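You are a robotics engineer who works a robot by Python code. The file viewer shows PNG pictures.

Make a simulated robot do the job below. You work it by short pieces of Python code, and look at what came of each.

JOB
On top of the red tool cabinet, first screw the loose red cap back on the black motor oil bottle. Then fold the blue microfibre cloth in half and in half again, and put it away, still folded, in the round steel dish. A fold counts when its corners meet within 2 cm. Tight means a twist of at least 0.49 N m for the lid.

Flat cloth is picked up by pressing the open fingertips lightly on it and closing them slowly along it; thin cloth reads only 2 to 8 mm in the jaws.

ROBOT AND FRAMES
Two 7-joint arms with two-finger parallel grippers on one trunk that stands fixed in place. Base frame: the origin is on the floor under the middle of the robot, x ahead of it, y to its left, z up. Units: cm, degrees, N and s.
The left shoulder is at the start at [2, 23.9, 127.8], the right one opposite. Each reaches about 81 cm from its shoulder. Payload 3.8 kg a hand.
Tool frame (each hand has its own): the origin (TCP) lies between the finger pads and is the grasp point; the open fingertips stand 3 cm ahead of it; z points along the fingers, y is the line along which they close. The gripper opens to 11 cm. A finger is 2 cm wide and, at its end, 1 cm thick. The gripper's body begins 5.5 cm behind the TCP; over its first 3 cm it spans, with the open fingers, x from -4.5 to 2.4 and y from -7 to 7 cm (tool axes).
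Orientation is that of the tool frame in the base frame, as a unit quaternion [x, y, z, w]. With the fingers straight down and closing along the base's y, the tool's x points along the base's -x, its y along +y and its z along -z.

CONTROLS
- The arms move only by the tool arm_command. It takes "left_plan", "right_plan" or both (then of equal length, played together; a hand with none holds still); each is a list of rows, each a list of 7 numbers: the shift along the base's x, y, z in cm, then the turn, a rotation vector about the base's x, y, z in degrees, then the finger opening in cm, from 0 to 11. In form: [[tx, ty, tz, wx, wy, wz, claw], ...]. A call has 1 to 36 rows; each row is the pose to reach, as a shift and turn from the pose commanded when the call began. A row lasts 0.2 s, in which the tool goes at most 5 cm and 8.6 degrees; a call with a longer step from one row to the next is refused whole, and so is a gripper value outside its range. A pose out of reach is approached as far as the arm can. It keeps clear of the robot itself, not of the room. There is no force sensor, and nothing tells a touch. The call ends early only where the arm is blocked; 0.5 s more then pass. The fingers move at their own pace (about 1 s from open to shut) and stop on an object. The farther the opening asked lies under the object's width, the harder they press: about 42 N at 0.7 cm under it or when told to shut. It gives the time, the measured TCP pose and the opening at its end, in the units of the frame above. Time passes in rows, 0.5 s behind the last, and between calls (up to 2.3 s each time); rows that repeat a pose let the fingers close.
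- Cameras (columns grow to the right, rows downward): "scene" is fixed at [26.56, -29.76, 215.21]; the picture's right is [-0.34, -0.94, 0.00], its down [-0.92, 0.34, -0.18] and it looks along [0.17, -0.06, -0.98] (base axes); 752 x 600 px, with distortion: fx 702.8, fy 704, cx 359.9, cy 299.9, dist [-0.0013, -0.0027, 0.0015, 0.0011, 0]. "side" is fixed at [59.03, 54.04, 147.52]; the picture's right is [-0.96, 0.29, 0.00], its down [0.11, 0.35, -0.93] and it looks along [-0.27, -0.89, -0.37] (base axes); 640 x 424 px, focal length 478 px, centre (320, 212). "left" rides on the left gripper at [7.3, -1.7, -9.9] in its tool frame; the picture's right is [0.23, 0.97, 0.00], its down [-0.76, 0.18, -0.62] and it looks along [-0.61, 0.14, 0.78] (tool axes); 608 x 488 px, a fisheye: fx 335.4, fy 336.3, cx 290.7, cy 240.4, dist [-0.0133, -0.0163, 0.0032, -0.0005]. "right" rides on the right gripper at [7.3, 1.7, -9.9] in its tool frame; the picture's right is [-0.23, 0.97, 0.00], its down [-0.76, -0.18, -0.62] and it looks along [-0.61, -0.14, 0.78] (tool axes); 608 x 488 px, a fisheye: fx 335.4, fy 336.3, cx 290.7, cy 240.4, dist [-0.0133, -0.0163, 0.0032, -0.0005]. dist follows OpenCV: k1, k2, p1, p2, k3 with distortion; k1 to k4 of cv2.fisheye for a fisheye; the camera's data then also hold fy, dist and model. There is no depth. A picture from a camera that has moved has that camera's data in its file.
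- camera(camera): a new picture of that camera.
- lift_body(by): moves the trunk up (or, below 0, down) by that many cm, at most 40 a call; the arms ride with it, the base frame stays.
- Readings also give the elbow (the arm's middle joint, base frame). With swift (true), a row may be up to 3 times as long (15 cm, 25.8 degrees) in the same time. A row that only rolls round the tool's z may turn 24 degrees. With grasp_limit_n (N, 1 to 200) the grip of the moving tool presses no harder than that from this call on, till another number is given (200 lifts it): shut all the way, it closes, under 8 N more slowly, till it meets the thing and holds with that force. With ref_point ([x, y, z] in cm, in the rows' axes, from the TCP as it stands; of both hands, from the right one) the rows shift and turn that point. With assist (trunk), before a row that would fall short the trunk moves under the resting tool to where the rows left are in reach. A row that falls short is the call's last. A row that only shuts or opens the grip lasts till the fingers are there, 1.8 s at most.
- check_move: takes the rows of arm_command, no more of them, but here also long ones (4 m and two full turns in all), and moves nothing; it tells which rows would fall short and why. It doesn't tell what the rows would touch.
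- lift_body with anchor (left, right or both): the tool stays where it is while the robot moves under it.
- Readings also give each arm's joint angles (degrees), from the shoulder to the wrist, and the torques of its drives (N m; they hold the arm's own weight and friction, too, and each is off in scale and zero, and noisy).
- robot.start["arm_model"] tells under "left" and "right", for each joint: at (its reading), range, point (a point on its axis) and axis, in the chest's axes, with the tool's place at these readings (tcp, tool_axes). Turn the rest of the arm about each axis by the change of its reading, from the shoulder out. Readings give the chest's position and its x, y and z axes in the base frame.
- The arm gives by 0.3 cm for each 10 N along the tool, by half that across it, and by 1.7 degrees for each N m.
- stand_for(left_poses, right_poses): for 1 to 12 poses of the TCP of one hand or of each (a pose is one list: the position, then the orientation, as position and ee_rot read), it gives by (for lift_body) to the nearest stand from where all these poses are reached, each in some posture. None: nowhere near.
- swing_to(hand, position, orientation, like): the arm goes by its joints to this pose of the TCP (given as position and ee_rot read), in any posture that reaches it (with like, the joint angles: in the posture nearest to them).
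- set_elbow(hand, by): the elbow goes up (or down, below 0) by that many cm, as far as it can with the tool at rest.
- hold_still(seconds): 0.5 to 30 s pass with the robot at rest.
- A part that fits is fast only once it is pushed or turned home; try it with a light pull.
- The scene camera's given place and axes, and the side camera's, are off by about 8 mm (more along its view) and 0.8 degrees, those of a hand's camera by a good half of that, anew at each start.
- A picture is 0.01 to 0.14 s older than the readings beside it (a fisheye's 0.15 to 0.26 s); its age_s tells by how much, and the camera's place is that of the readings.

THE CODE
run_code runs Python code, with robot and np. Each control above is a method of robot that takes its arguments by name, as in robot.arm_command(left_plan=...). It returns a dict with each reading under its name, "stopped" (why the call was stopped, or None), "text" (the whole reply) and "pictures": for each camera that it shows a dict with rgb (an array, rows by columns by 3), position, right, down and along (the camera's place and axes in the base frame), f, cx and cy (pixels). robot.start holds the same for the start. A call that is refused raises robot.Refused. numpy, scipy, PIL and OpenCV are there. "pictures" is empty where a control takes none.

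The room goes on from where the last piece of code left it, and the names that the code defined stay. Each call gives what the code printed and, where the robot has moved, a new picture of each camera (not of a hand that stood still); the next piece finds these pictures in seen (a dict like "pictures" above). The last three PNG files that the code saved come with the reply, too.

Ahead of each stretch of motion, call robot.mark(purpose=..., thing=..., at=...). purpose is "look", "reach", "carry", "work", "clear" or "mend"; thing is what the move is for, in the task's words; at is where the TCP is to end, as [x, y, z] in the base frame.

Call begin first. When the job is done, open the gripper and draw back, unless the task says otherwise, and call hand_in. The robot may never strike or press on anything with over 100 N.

Request:
begin()

```text
The code runs in /workdir/runs/start0.
time: 0.0
left_position: [42.12, -2.49, 133.65]
left_ee_rot: [0.0, 1.0, 0.0, 0.0]
left_finger_gap: 11.02
left_joint angles: [111.2, 2.8, -73.3, 70.4, -74.6, 113.0, -106.1]
left_joint torques: [14.77, 2.15, 5.93, -1.02, 0.0, 0.04, -0.02]
left_elbow: [31.79, 22.63, 140.28]
right_position: [10.37, -49.35, 139.81]
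right_ee_rot: [0.0, 1.0, 0.0, 0.0]
right_finger_gap: 11.01
right_joint angles: [136.4, -6.0, 61.6, 108.9, 35.2, 98.0, 60.5]
right_joint torques: [6.12, -3.69, -5.07, -4.7, -0.07, -0.14, -0.11]
right_elbow: [23.08, -23.07, 152.1]
trunk travel left (down, up): [-37.5, 19.5]
chest position: [-0.08, -0.02, 127.72]
chest axes: [[1.0, 0.0, 0.0], [0.0, 1.0, 0.0], [0.0, 0.0, 1.0]]
at 0 s; pictures: scene, right, left, side
```

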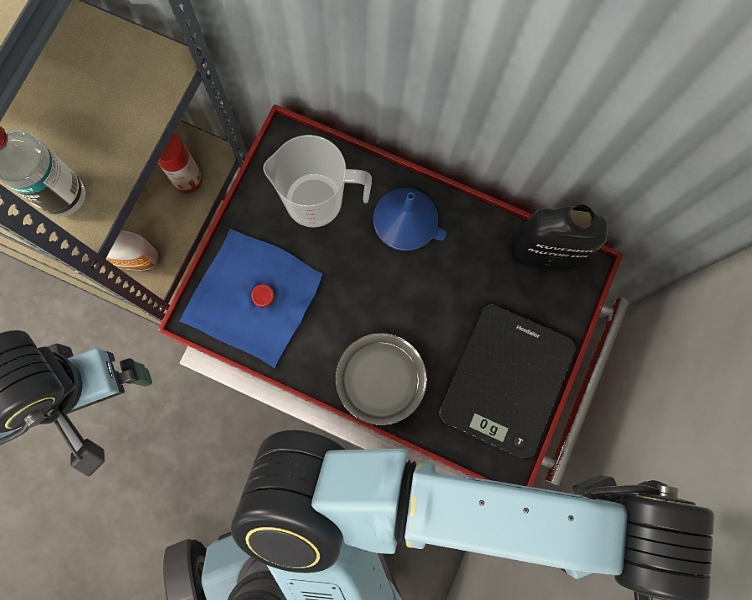

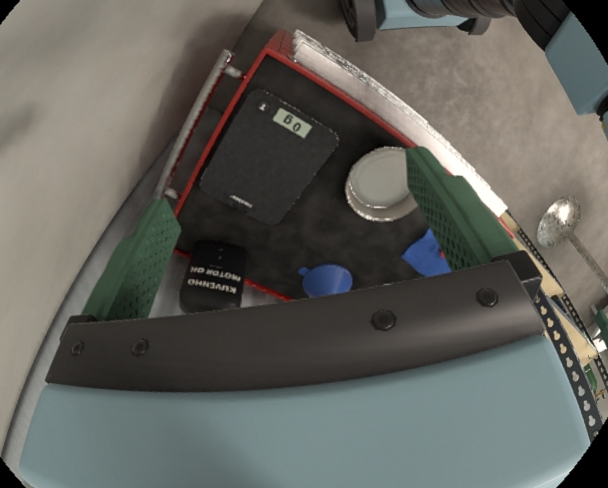

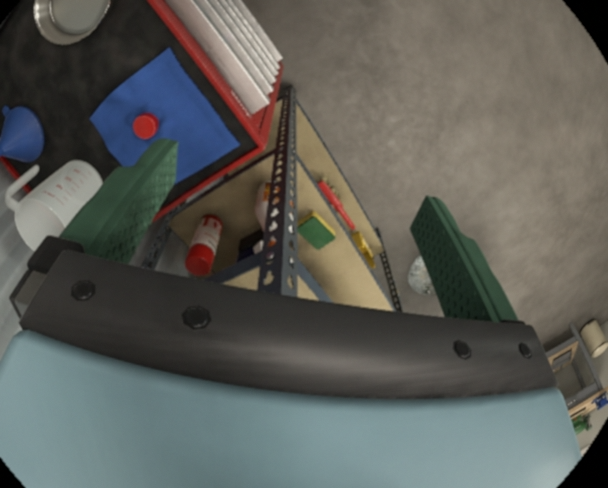

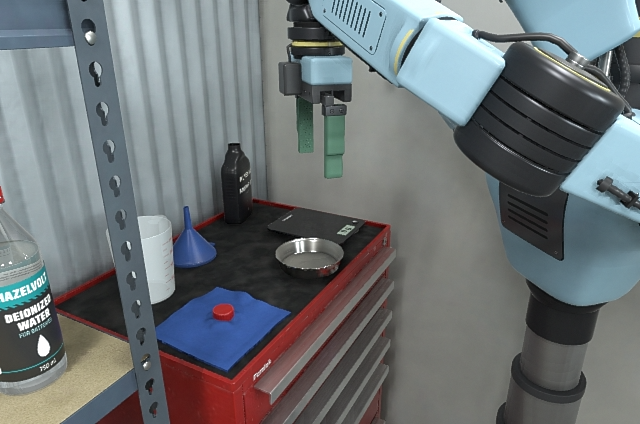

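```python
import numpy as np, cv2, json
from PIL import Image
st=robot.start
print(st.keys())
for k,v in st.items():
    if k not in('pictures','text'): print(k,v)
for k,p in st['pictures'].items():
    print(k,{a:(b if a!='rgb' else b.shape) for a,b in p.items()})
def save(img,name,box=None,s=3):
    if box is not None:
        x0,y0,x1,y1=box; img=img[y0:y1,x0:x1]
    Image.fromarray(cv2.resize(np.ascontiguousarray(img),None,fx=s,fy=s,interpolation=cv2.INTER_CUBIC)).save(name)
P=st['pictures']
save(P['scene']['rgb'],'a.png',(150,90,650,500),2.5)
save(P['side']['rgb'],'b.png',(40,120,410,410),3.5)
```

```text
dict_keys(['stopped', 'text', 'time', 'left_position', 'left_ee_rot', 'left_finger_gap', 'left_joint angles', 'left_joint torques', 'left_elbow', 'right_position', 'right_ee_rot', 'right_finger_gap', 'right_joint angles', 'right_joint torques', 'right_elbow', 'trunk travel left (down, up)', 'chest position', 'chest axes', 'pictures', 'arm_model'])
stopped None
time 0.0
left_position [42.12, -2.49, 133.65]
left_ee_rot [0.0, 1.0, 0.0, 0.0]
left_finger_gap 11.02
left_joint angles [111.2, 2.8, -73.3, 70.4, -74.6, 113.0, -106.1]
left_joint torques [14.77, 2.15, 5.93, -1.02, 0.0, 0.04, -0.02]
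left_elbow [31.79, 22.63, 140.28]
right_position [10.37, -49.35, 139.81]
right_ee_rot [0.0, 1.0, 0.0, 0.0]
right_finger_gap 11.01
right_joint angles [136.4, -6.0, 61.6, 108.9, 35.2, 98.0, 60.5]
right_joint torques [6.12, -3.69, -5.07, -4.7, -0.07, -0.14, -0.11]
right_elbow [23.08, -23.07, 152.1]
trunk travel left (down, up) [-37.5, 19.5]
chest position [-0.08, -0.02, 127.72]
chest axes [[1.0, 0.0, 0.0], [0.0, 1.0, 0.0], [0.0, 0.0, 1.0]]
arm_model {'left': {'at': [111.24, 2.85, -73.27, 70.42, -74.55, 112.97, -106.11], 'range': [[-66.0, 170.0], [-23.0, 147.0], [-147.0, 147.0], [2.0, 144.0], [-164.0, 164.0], [-115.0, 115.0], [-172.0, 172.0]], 'point': [[2.0, 16.98, 0.0], [2.0, 23.88, 0.0], [11.0, 24.36, 3.5], [31.84, 22.65, 12.51], [36.92, 15.32, 16.95], [42.09, -2.59, 24.85], [42.09, -2.59, 19.35]], 'axis': [[0.0, -1.0, 0.0], [-0.3623, 0.0, 0.9321], [-0.9309, -0.0496, -0.3618], [0.3602, -0.2875, -0.8874], [-0.2555, 0.8845, -0.3903], [0.9607, 0.2775, -0.0001], [0.0001, 0.0001, 1.0]], 'slides': [False, False, False, False, False, False, False], 'tcp': [42.09, -2.59, 5.85], 'tool_axes': [[-1.0, 0.0, 0.0001], [0.0, 1.0, -0.0001], [-0.0001, -0.0001, -1.0]]}, 'right': {'at': [136.36, -6.03, 61.63, 108.93, 35.24, 98.04, 60.5], 'range': [[-66.0, 170.0], [-23.0, 147.0], [-147.0, 147.0], [2.0, 144.0], [-164.0, 164.0], [-115.0, 115.0], [-172.0, 172.0]], 'point': [[2.0, -16.98, 0.0], [2.0, -23.88, 0.0], [8.64, -22.86, 6.96], [23.3, -23.08, 24.37], [20.31, -31.83, 28.1], [10.44, -49.27, 30.93], [10.44, -49.27, 25.43]], 'axis': [[0.0, -1.0, 0.0], [0.7236, 0.0, -0.6902], [0.6864, 0.1051, 0.7196], [0.6712, -0.4726, -0.5711], [-0.4875, -0.8618, 0.1401], [0.8704, -0.4924, 0.0001], [0.0, -0.0003, -1.0]], 'slides': [False, False, False, False, False, False, False], 'tcp': [10.44, -49.28, 11.93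], 'tool_axes': [[-1.0, -0.0001, 0.0], [-0.0001, 1.0, -0.0003], [0.0, -0.0003, -1.0]]}}
scene {'position': array([ 26.56, -29.76, 215.21]), 'right': array([-0.3449, -0.9387,  0.    ]), 'down': array([-0.9225,  0.3389, -0.1848]), 'along': array([ 0.1735, -0.0637, -0.9828]), 'f': 702.8, 'cx': 359.9, 'cy': 299.9, 'fy': 704.0, 'dist': array([-0.0013, -0.0027,  0.0015,  0.0011,  0.    ]), 'model': 'radial', 'age_s': 0.092, 'rgb': (600, 752, 3)}
right {'position': array([  3.36, -47.48, 149.68]), 'right': array([2.265e-01, 9.740e-01, 1.000e-04]), 'down': array([ 0.7618, -0.1772,  0.6231]), 'along': array([ 0.6069, -0.1409, -0.7821]), 'f': 335.4, 'cx': 290.7, 'cy': 240.4, 'fy': 336.3, 'dist': array([-0.0133, -0.0163,  0.0032, -0.0005]), 'model': 'fisheye', 'age_s': 0.184, 'rgb': (488, 608, 3)}
left {'position': array([ 34.79,  -4.15, 143.64]), 'right': array([-2.268e-01,  9.739e-01,  4.000e-04]), 'down': array([0.7613, 0.1771, 0.6238]), 'along': array([ 0.6075,  0.1417, -0.7816]), 'f': 335.4, 'cx': 290.7, 'cy': 240.4, 'fy': 336.3, 'dist': array([-0.0133, -0.0163,  0.0032, -0.0005]), 'model': 'fisheye', 'age_s': 0.23, 'rgb': (488, 608, 3)}
side {'position': array([ 59.03,  54.04, 147.52]), 'right': array([-0.9568,  0.2906,  0.    ]), 'down': array([ 0.1069,  0.3519, -0.9299]), 'along': array([-0.2702, -0.8898, -0.3677]), 'f': 478.2, 'cx': 320.0, 'cy': 212.0, 'age_s': 0.04, 'rgb': (424, 640, 3)}
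at 0 s; pictures: a.png, b.png
```

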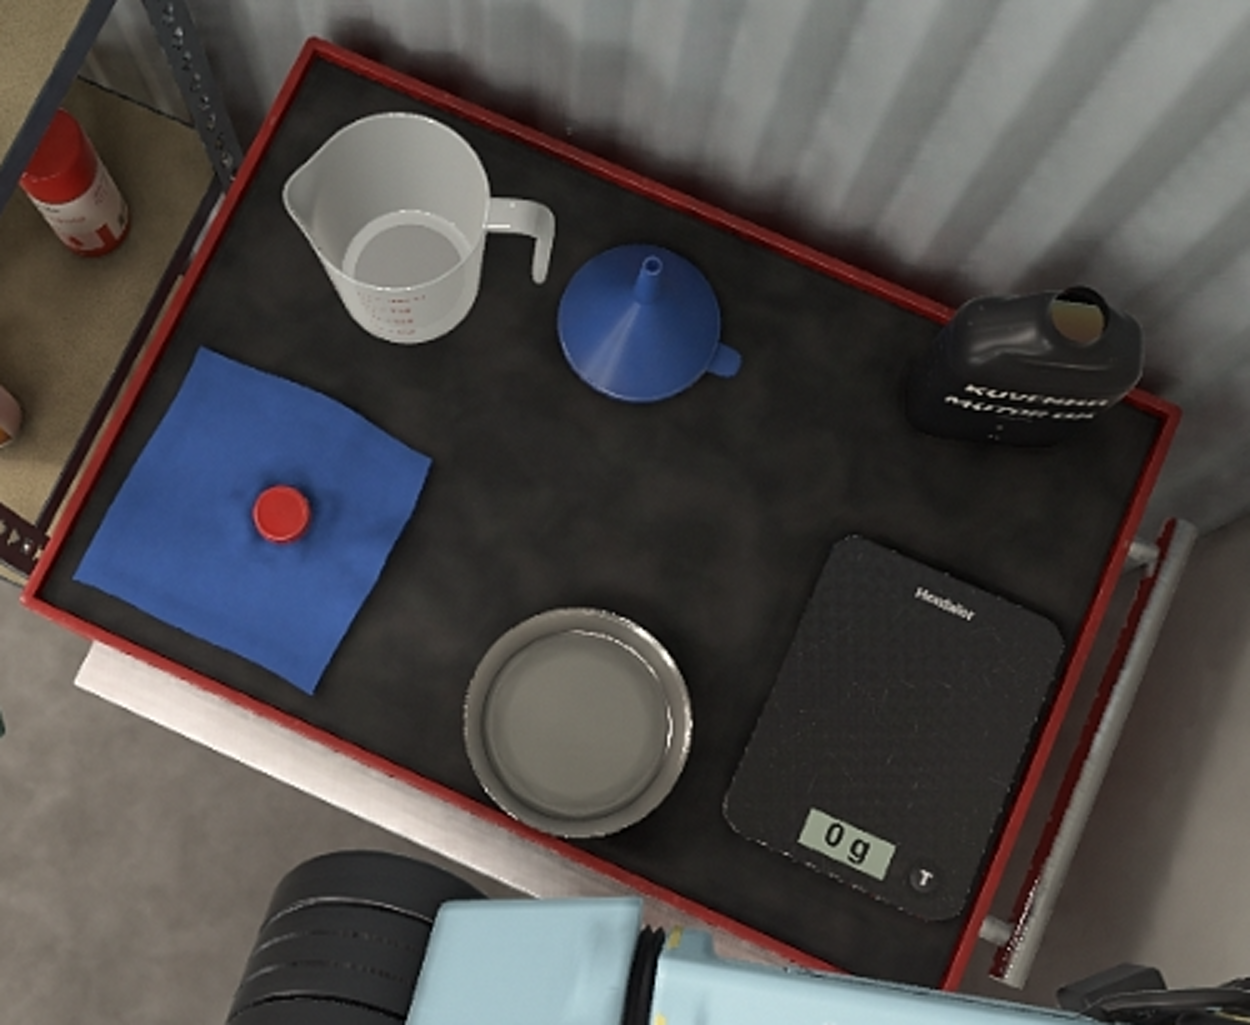

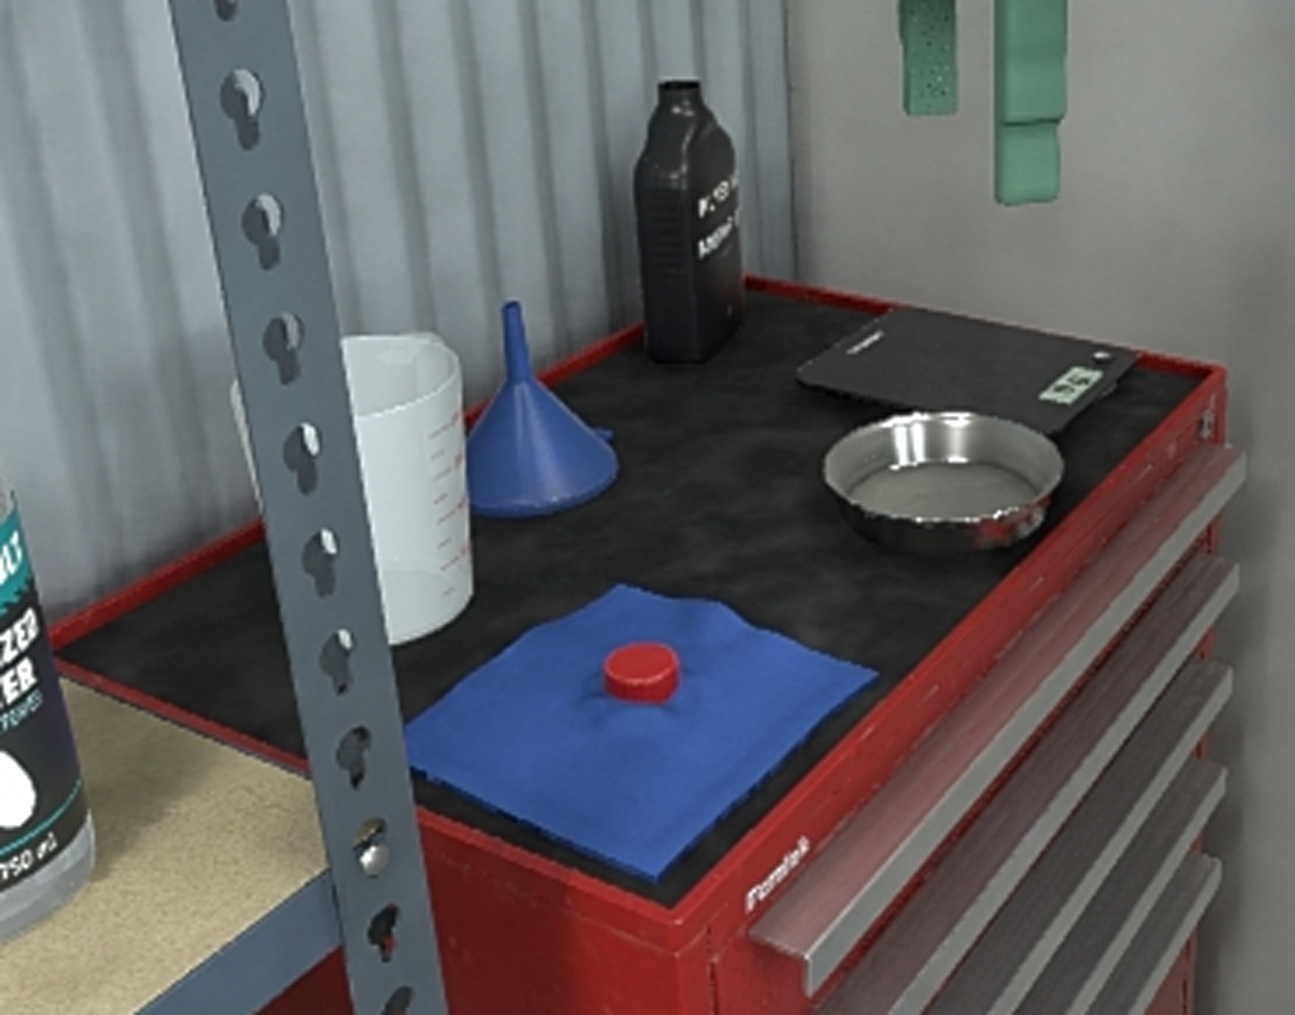

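```python
from scipy.spatial.transform import Rotation as R
from scipy.optimize import least_squares
def KD(p):
    K=np.array([[p['f'],0,p['cx']],[0,p.get('fy',p['f']),p['cy']],[0,0,1.]])
    return K,(np.array(p['dist'],float) if 'dist' in p else None)
def Rm(p):
    M=np.array([p['right'],p['down'],p['along']],float)
    U,_,V=np.linalg.svd(M); return U@V
def ray(p,u,v):
    K,D=KD(p); pt=np.array([[[u,v]]],float)
    if p.get('model')=='fisheye': x,y=cv2.fisheye.undistortPoints(pt,K,D.reshape(4,1))[0,0]
    else: x,y=cv2.undistortPoints(pt,K,D)[0,0]
    d=Rm(p).T@np.array([x,y,1.]); return np.array(p['position'],float),d/np.linalg.norm(d)
def proj(p,X):
    X=np.atleast_2d(np.array(X,float)); K,D=KD(p)
    c=(X-np.array(p['position']))@Rm(p).T
    if p.get('model')=='fisheye':
        r=np.hypot(c[:,0],c[:,1]); th=np.arctan2(r,c[:,2]); td=th*(1+D[0]*th**2+D[1]*th**4+D[2]*th**6+D[3]*th**8)
        s=td/np.maximum(r,1e-9); o=np.stack([K[0,0]*c[:,0]*s+K[0,2],K[1,1]*c[:,1]*s+K[1,2]],1)
    else:
        o=cv2.projectPoints(c,np.zeros(3),np.zeros(3),K,D)[0][:,0]
    return o
def onz(p,u,v,z):
    o,d=ray(p,u,v); return o+d*(z-o[2])/d[2]
def tri(obs):
    A=np.zeros((3,3));b=np.zeros(3);rs=[]
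    for p,u,v in obs:
        o,d=ray(p,u,v); M=np.eye(3)-np.outer(d,d);A+=M;b+=M@o;rs.append((o,M))
    X=np.linalg.solve(A,b); return X,[round(float(np.linalg.norm(M@(X-o))),2) for o,M in rs]
np.set_printoptions(precision=2,suppress=True,linewidth=150)
S0,D0,L0,R0=P['scene'],P['side'],P['left'],P['right']
def grid(img,name,box,s=6,step=10,pts=None,gamma=1.0):
    x0,y0,x1,y1=box
    im=np.ascontiguousarray(img[y0:y1,x0:x1])
    if gamma!=1: im=(255*(im/255.)**gamma).astype(np.uint8)
    im=cv2.resize(im,None,fx=s,fy=s,interpolation=cv2.INTER_CUBIC)
    for x in range((x0//step+1)*step,x1,step):
        X=int((x-x0+.5)*s); cv2.line(im,(X,0),(X,8),(255,255,0),1); cv2.putText(im,str(x),(X-12,20),0,0.38,(255,255,0),1)
        for y in range((y0//step+1)*step,y1,step):
            cv2.circle(im,(X,int((y-y0+.5)*s)),1,(255,255,0),-1)
    for y in range((y0//step+1)*step,y1,step):
        Y=int((y-y0+.5)*s); cv2.line(im,(0,Y),(8,Y),(255,255,0),1); cv2.putText(im,str(y),(10,Y+4),0,0.38,(255,255,0),1)
    if pts is not None:
        for u,v in pts: cv2.circle(im,(int((u-x0+.5)*s),int((v-y0+.5)*s)),2,(0,255,0),-1)
    Image.fromarray(im).save(name)
grid(L0['rgb'],'a.png',(0,0,300,280),4,20)
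grid(R0['rgb'],'b.png',(150,20,470,330),4,20,gamma=0.7)
grid(S0['rgb'],'c.png',(495,185,635,290),9,10,gamma=0.55)
```

```text
at 0 s; pictures: a.png, b.png, c.png
```

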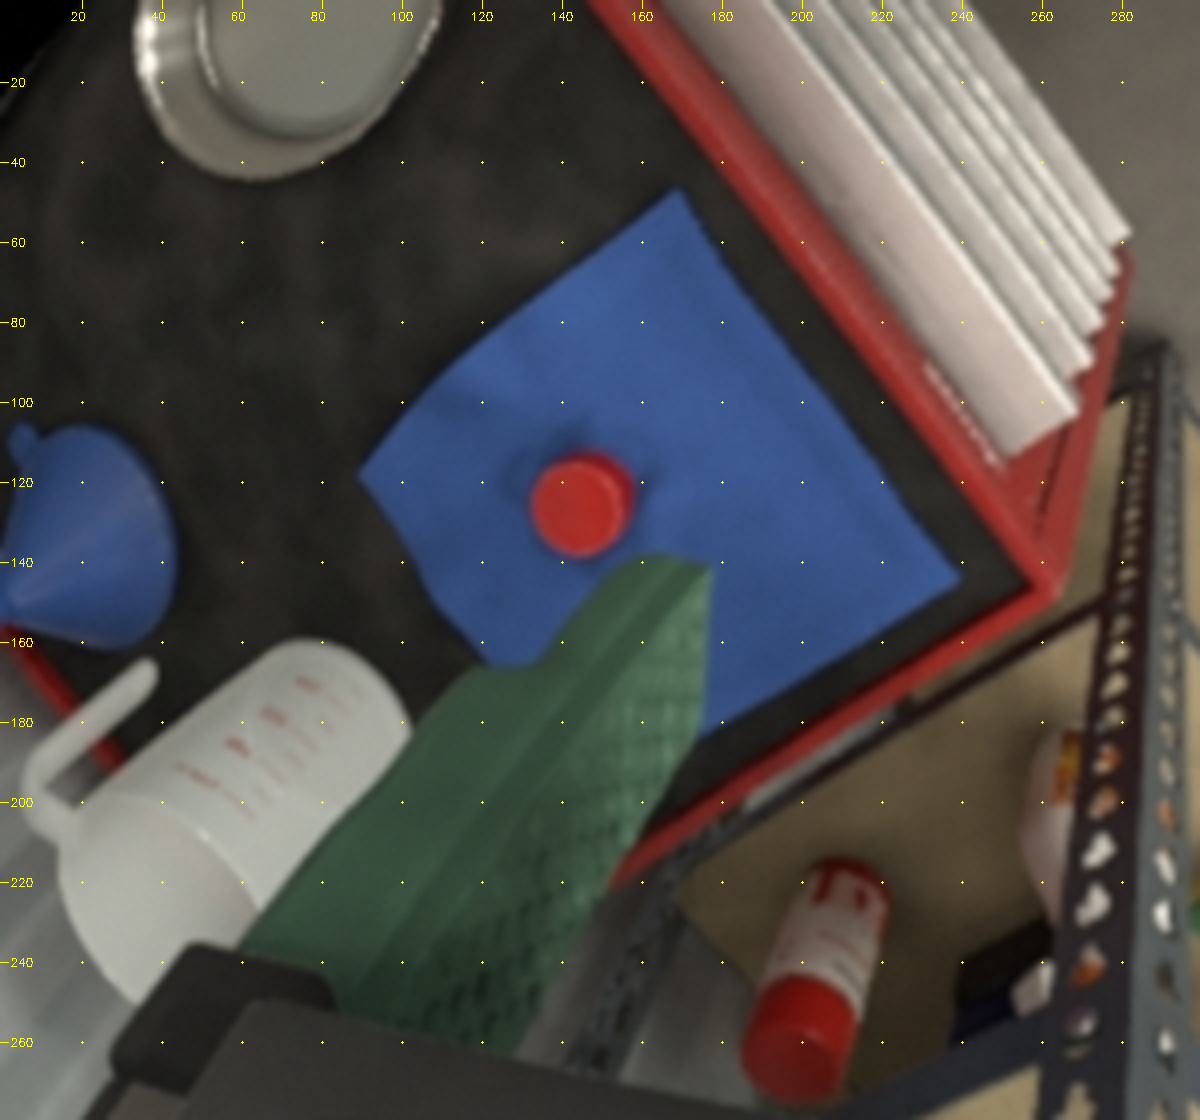

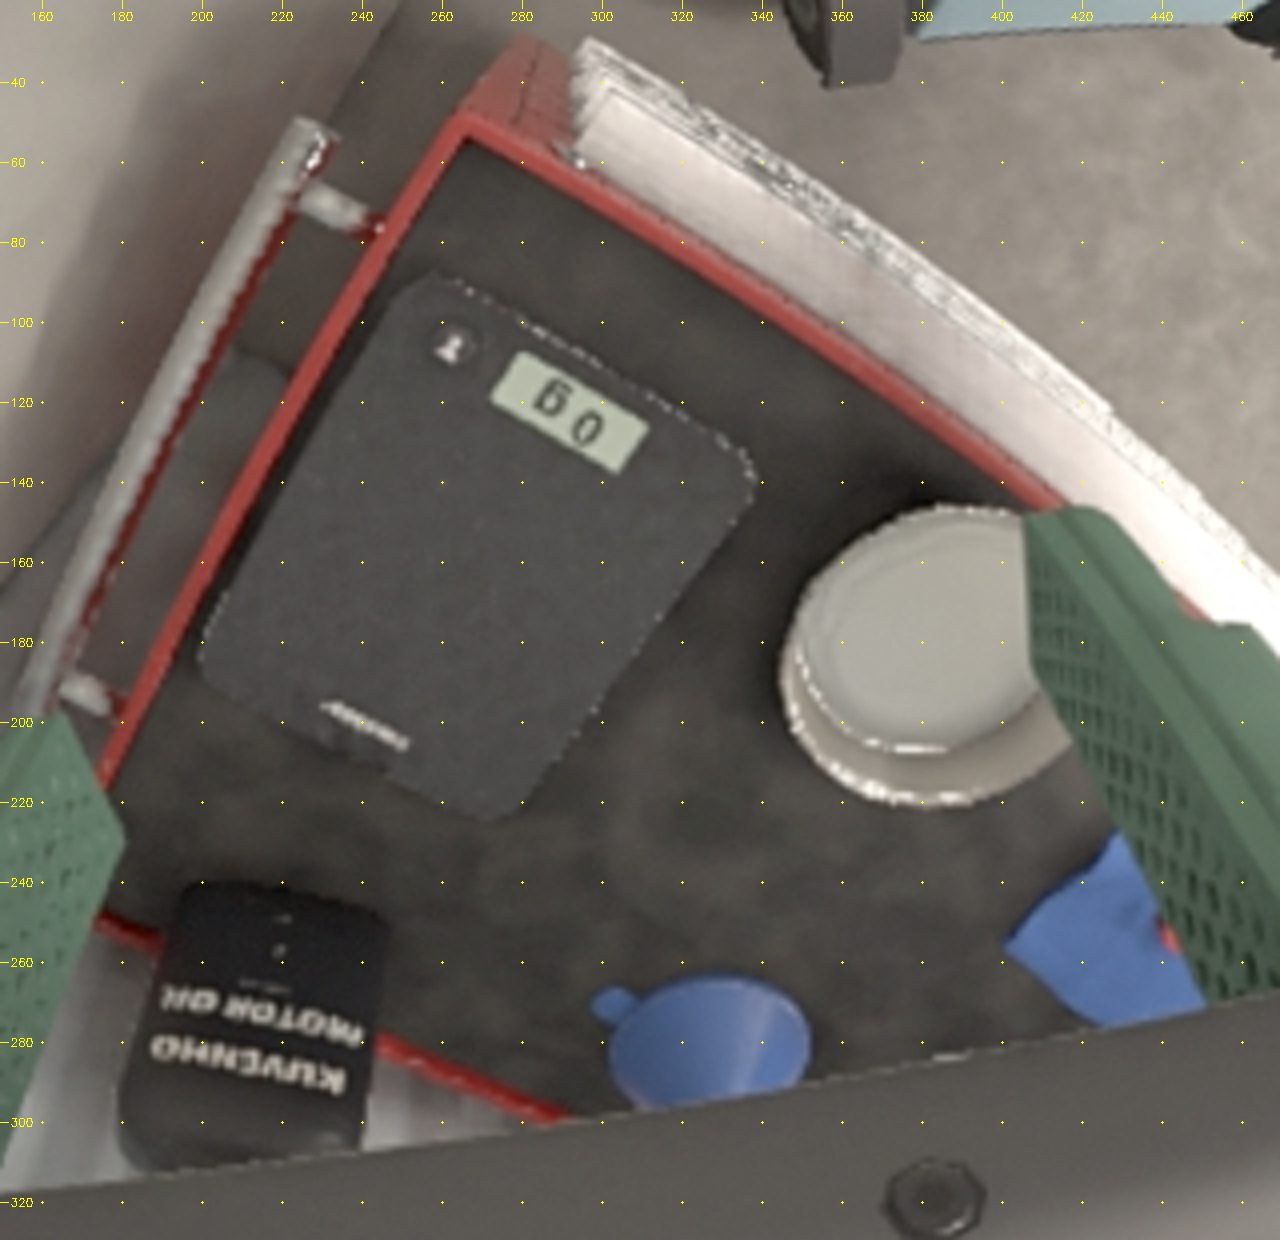

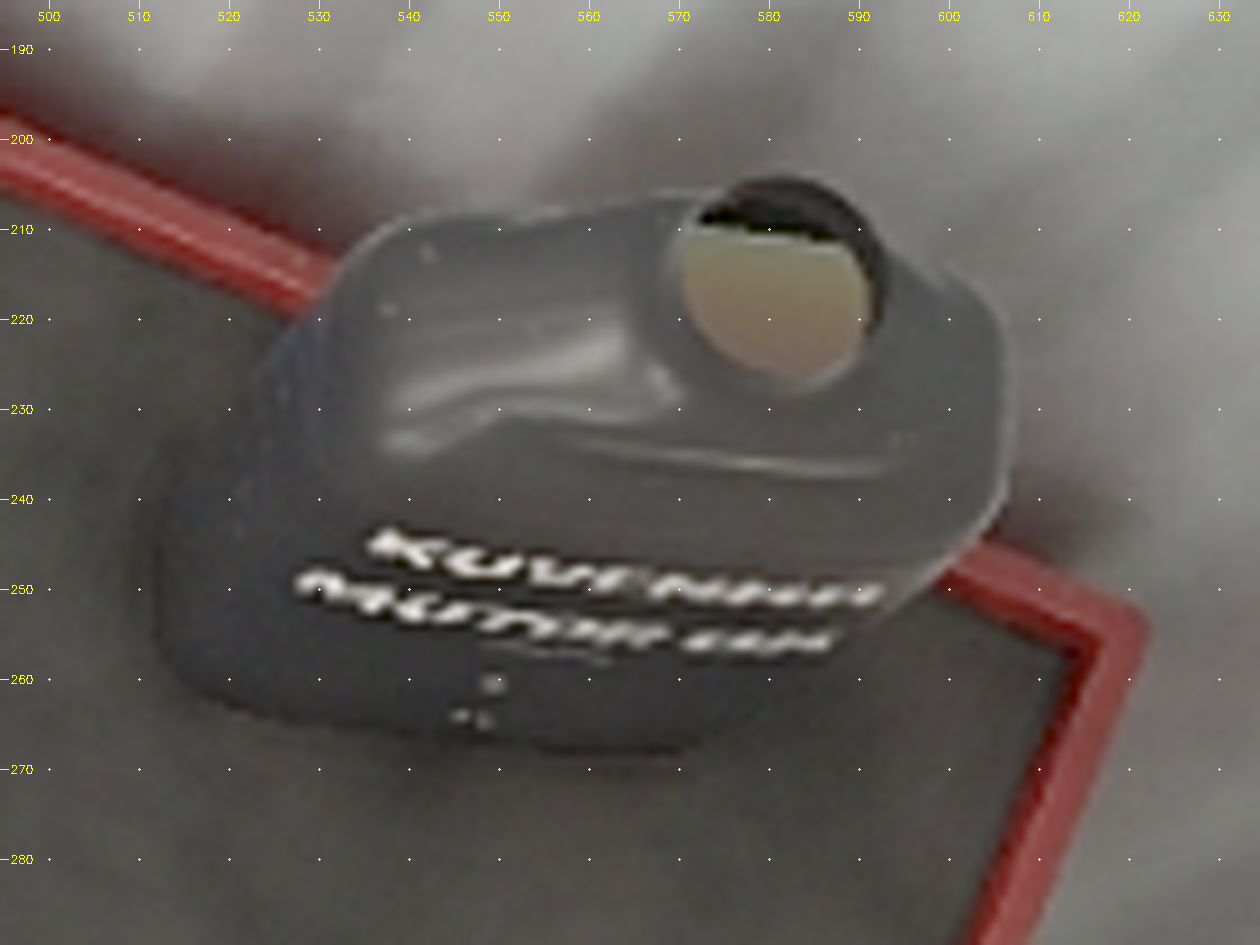

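```python
grid(S0['rgb'],'a.png',(150,210,340,380),6,10)
grid(D0['rgb'],'b.png',(140,260,310,390),7,10)
grid(D0['rgb'],'c.png',(170,130,400,290),6,10,gamma=0.7)
```

```text
at 0 s; pictures: a.png, b.png, c.png
```

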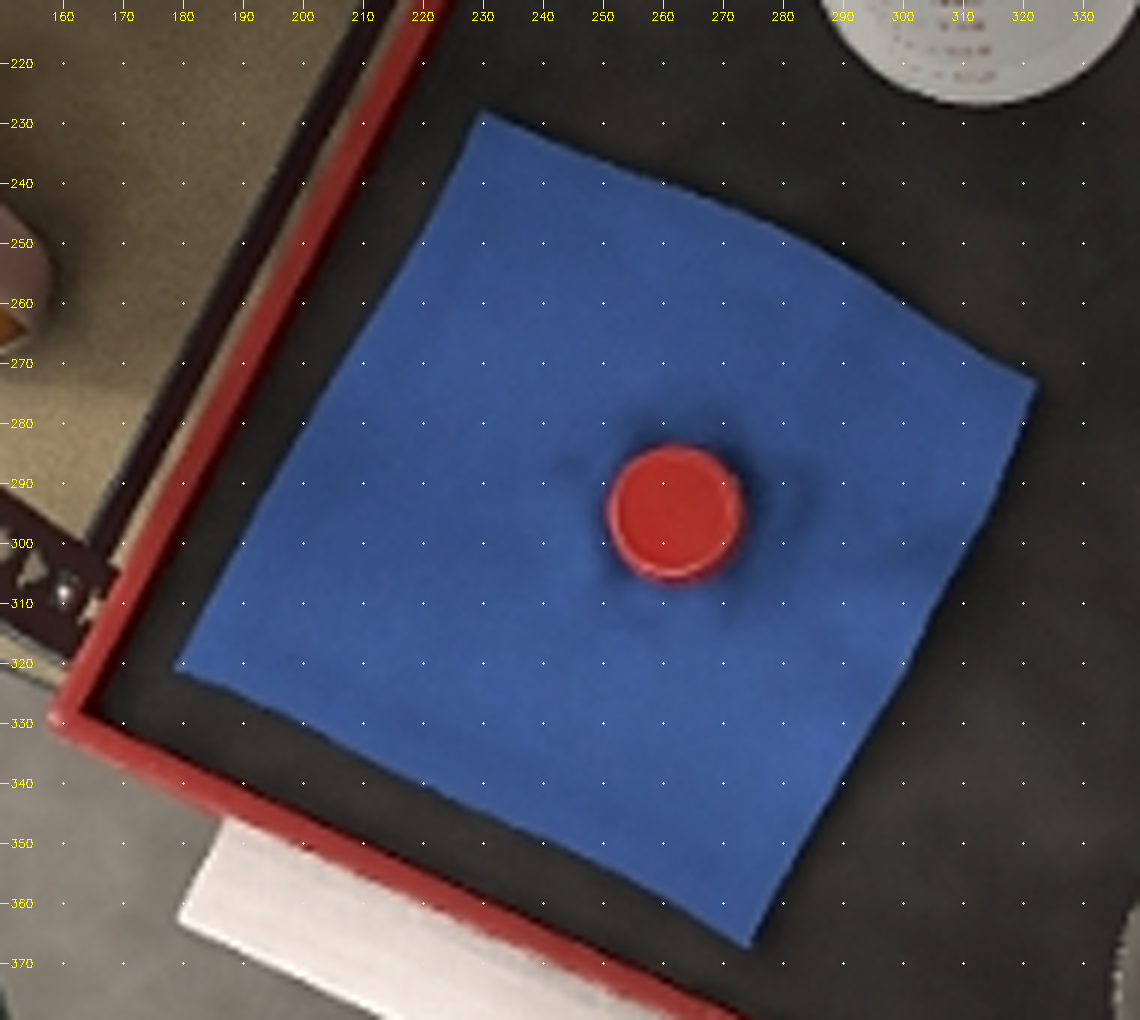

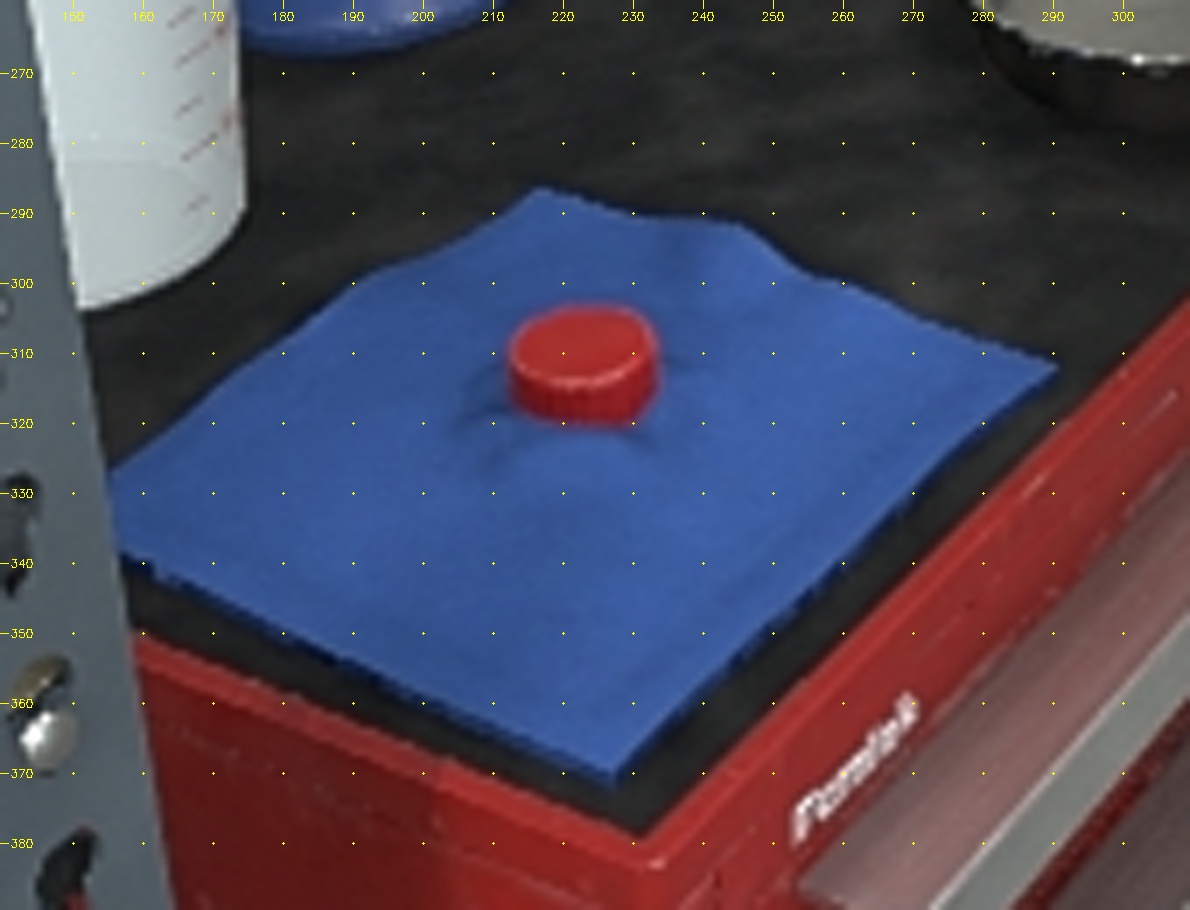

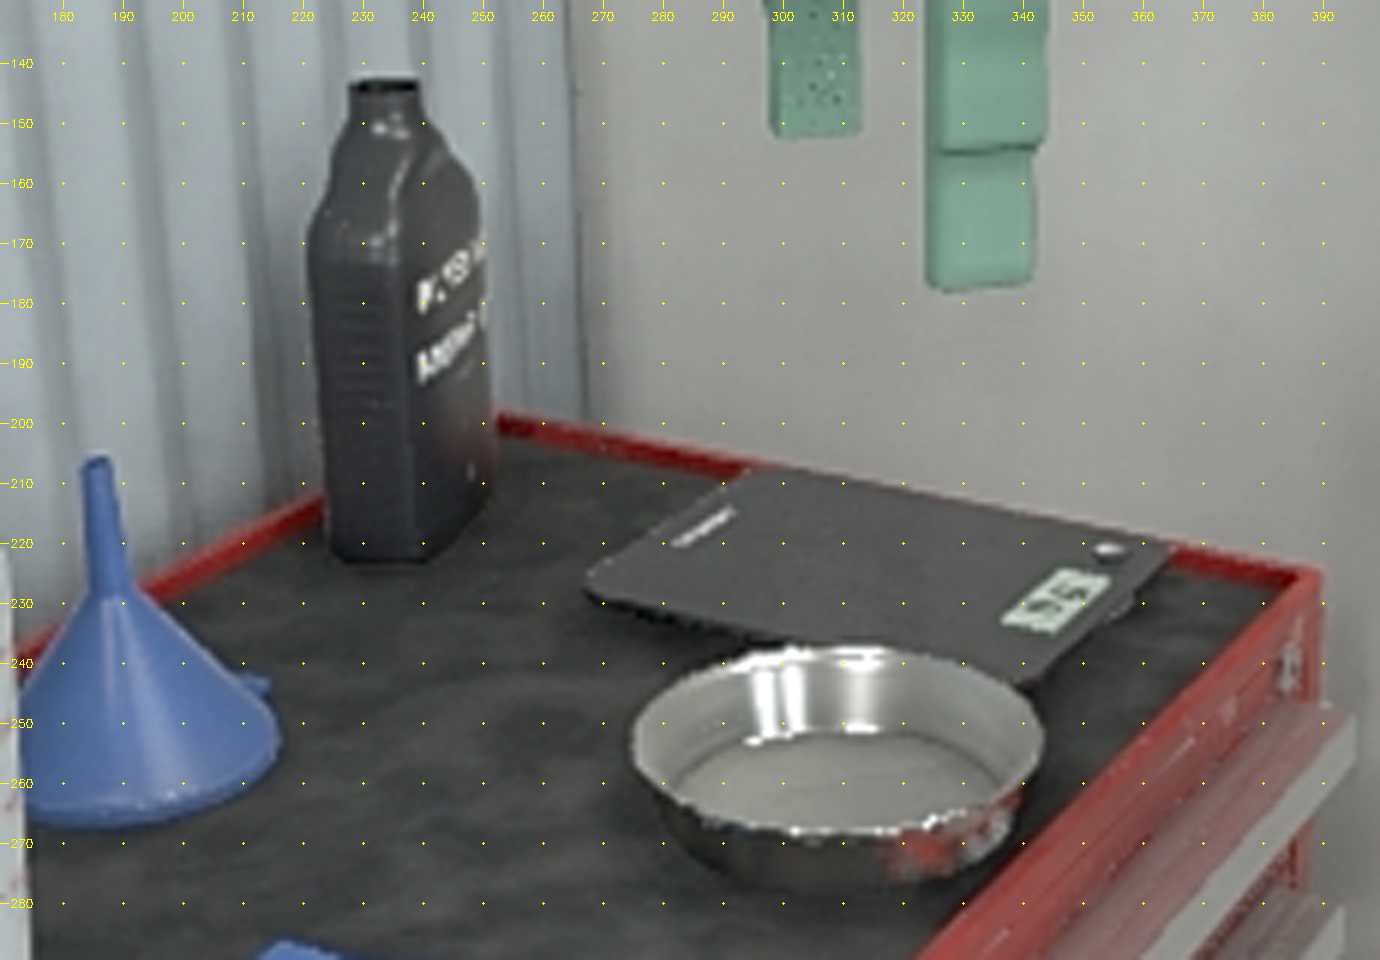

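```python
grid(S0['rgb'],'a.png',(420,280,640,500),5,10,gamma=0.8)
grid(S0['rgb'],'b.png',(240,90,460,260),5,10,gamma=0.8)
grid(D0['rgb'],'c.png',(270,30,380,190),7,10,gamma=0.8)
```

```text
at 0 s; pictures: a.png, b.png, c.png
```

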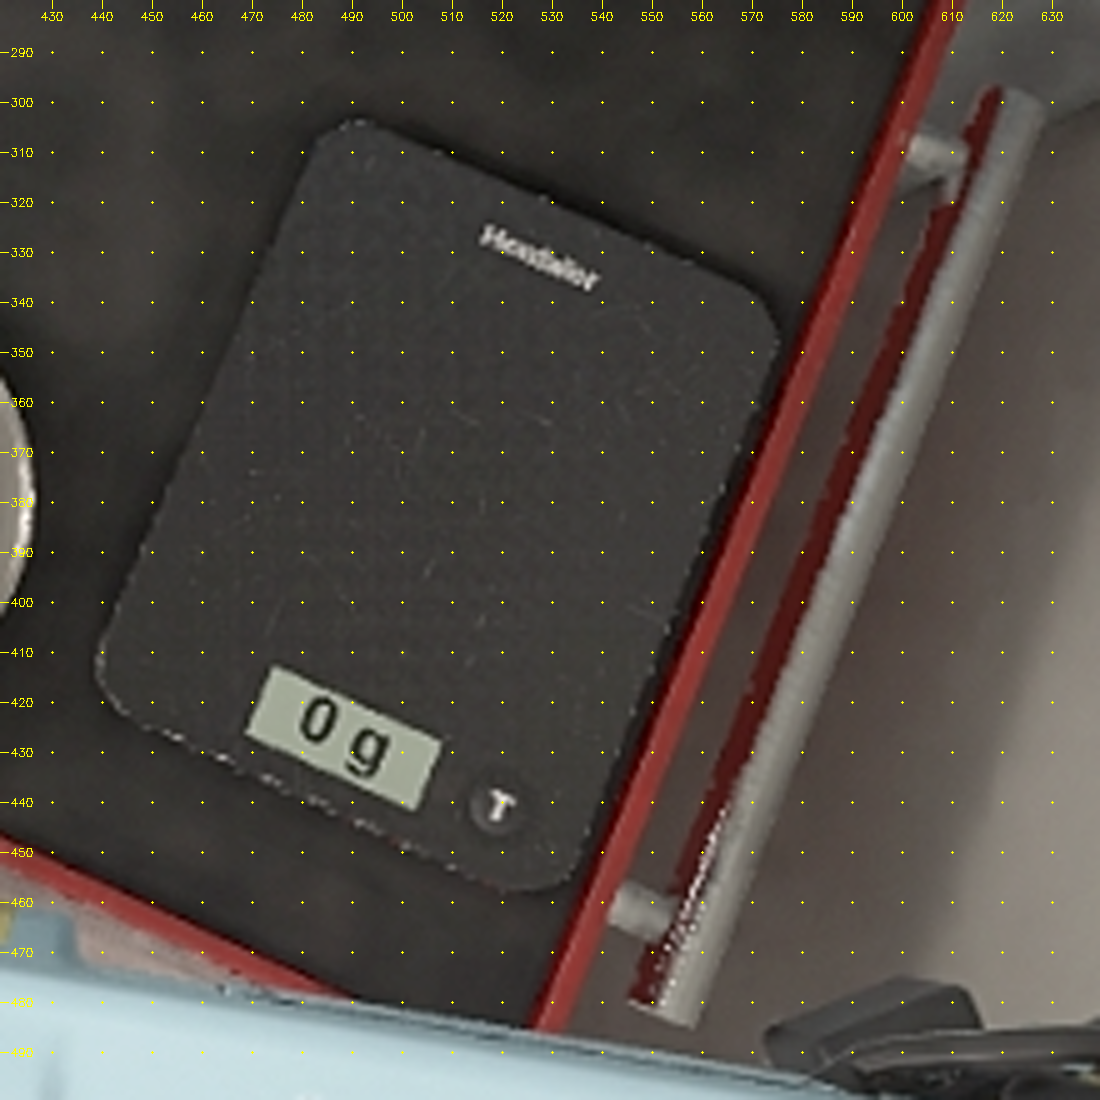

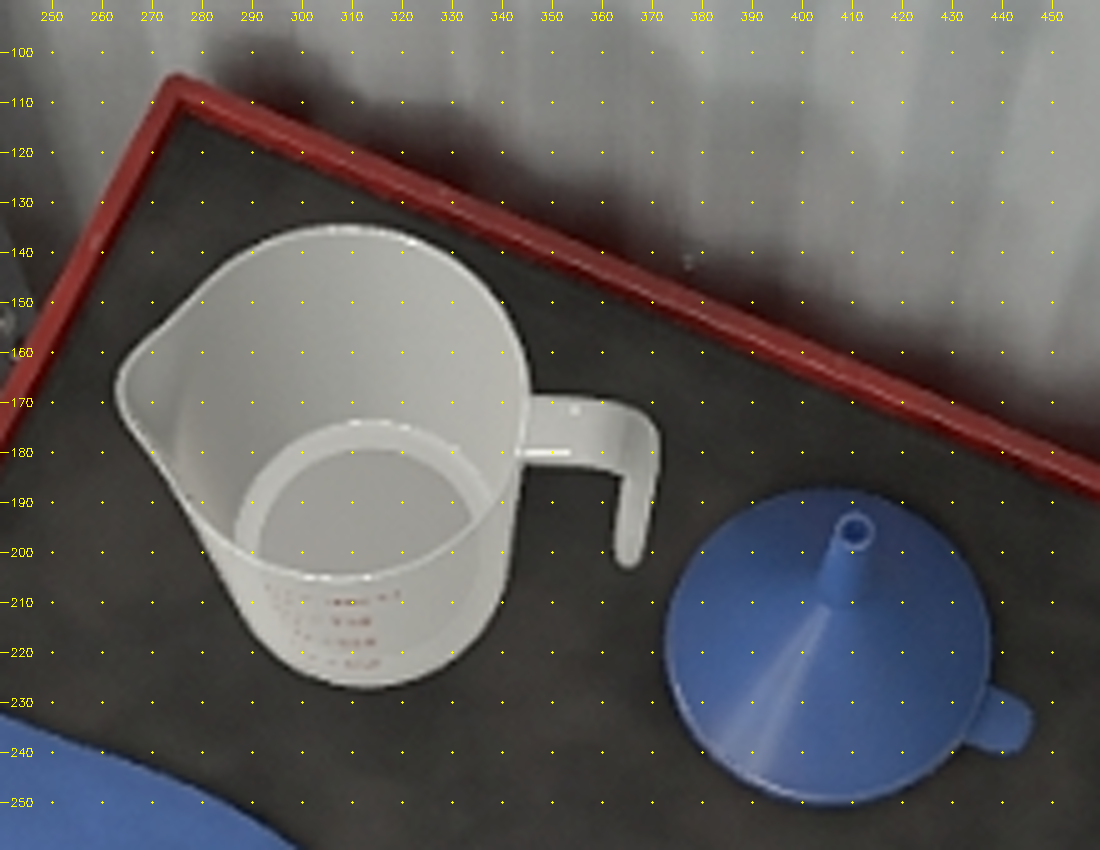

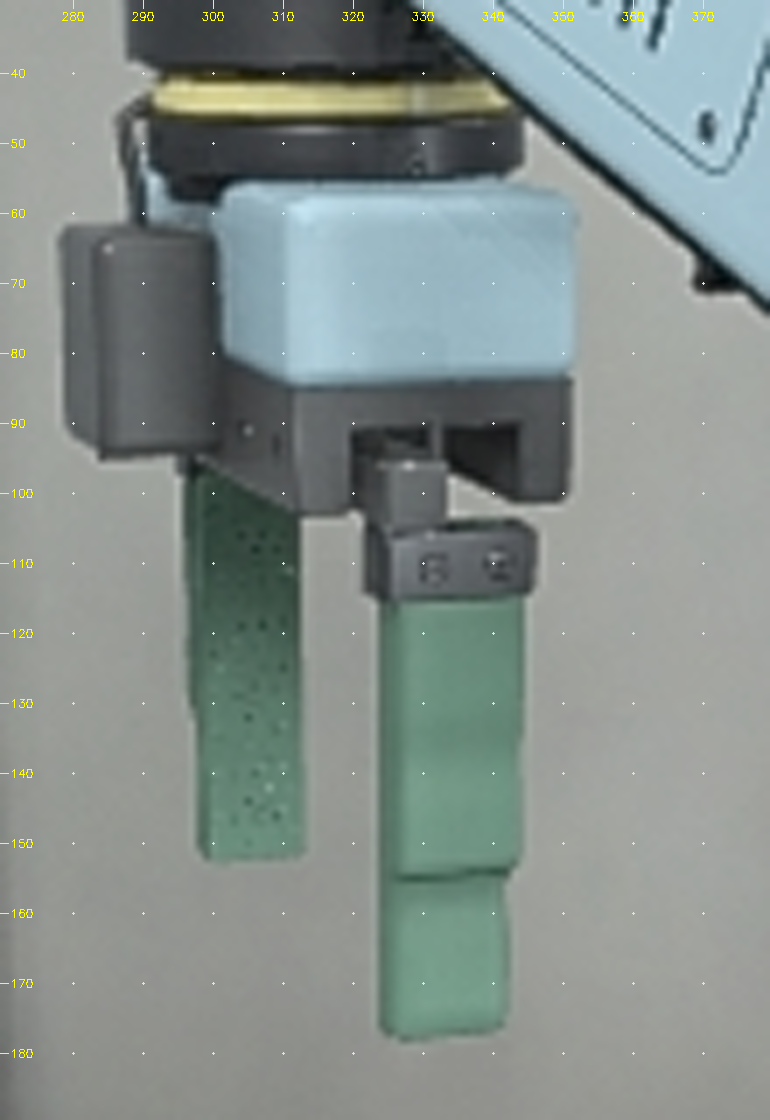

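```python
M={
'cl_nl':dict(S=(178.3,320.8),D=(227,370.5),L=(240,144)),
'cl_nr':dict(S=(274.3,367.5),D=(291,312),L=(168.7,46)),
'cl_fr':dict(S=(322.5,273),D=(216.5,286),L=(88.5,118),R=(400.5,256)),
'cap':dict(S=(261.7,294.6),D=(222.8,309),L=(144,126.3)),
'rim_nl':dict(S=(160,329),D=(232.5,381),L=(261,147)),
'rim_nr':dict(D=(387.5,224.5),R=(265.7,50.5)),
'T':dict(S=(519.5,440.5),D=(354.3,221),R=(262.3,106)),
'd1':dict(S=(474,412.5),D=(336.2,233),R=(304.7,138)),
'd2':dict(S=(508,428),D=(346.3,224.2),R=(271.7,119.5)),
'd3':dict(S=(503,442),D=(355,225.5),R=(279,106.7)),
'd4':dict(S=(468.5,426),D=(345.5,235),R=(312,126)),
'logo':dict(S=(527.5,331.3),D=(286.7,217.3),R=(240.7,201)),
'funnel':dict(S=(410.4,195.8),D=(185.4,206.3)),
'mouth':dict(S=(581.4,215.6),D=(233.4,143.6)),
'ftab':dict(S=(440,233.5),D=(211,243.5),R=(303,270.5),L=(5.5,110)),
}
C0=dict(S=S0,D=D0,L=L0,R=R0)
X0={}
for k,m in M.items():
    X,e=tri([(C0[c],*uv) for c,uv in m.items()]); X0[k]=X; print(k,X,e)
print(proj(D0,[[42.12,-2.49+6,130.65],[42.12,-2.49-6,130.65],[42.12-1,-2.49+6.5,130.65],[42.12+1,-2.49+6.5,130.65],[42.12-1,-2.49-5.5,130.65],[42.12+1,-2.49-5.5,130.65]]))
for c in (L0,R0):
    pos=np.array(st['left_position'] if c is L0 else st['right_position'])
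    print(proj(c,[pos+[sx,sy*5.5,-3] for sy in(-1,1) for sx in (-1,1)]))
grid(L0['rgb'],'a.png',(380,160,560,340),6,10,gamma=0.8)
grid(R0['rgb'],'b.png',(60,160,240,340),6,10,gamma=0.8)
```

```text
cl_nl [54.95 -7.27 97.32] [0.31, 0.51, 0.2]
cl_nr [ 41.71 -19.95  97.38] [0.2, 0.48, 0.32]
cl_fr [ 54.26 -33.77  96.78] [0.77, 0.66, 0.52, 0.88]
cap [ 53.88 -22.08  98.95] [0.22, 0.52, 0.31]
rim_nl [54.52 -4.07 97.87] [0.29, 0.46, 0.17]
rim_nr [  7.88 -52.37  97.79] [0.12, 0.12]
T [ 16.39 -54.35  98.89] [0.74, 0.31, 0.63]
d1 [ 23.2  -49.15  98.54] [0.74, 0.29, 0.6]
d2 [ 18.93 -53.47  98.65] [0.8, 0.32, 0.67]
d3 [ 17.13 -51.85  98.71] [0.8, 0.32, 0.67]
d4 [ 21.42 -47.53  98.46] [0.76, 0.22, 0.65]
logo [ 32.53 -62.75  98.5 ] [0.89, 0.47, 0.76]
funnel [ 58.48 -49.89 109.42] [0.33, 0.33]
mouth [ 44.65 -70.32 118.02] [0.33, 0.33]
ftab [ 53.67 -55.45  96.37] [0.74, 0.72, 0.92, 0.75]
[[332.84 178.54]
 [305.67 153.52]
 [342.37 179.03]
 [325.96 180.57]
 [313.59 153.86]
 [299.61 154.94]]
[[170.86 148.45]
 [169.01 187.52]
 [408.25 197.45]
 [392.28 230.5 ]]
[[165.76 194.45]
 [182.17 228.01]
 [406.16 143.8 ]
 [408.46 183.87]]
at 0 s; pictures: a.png, b.png
```

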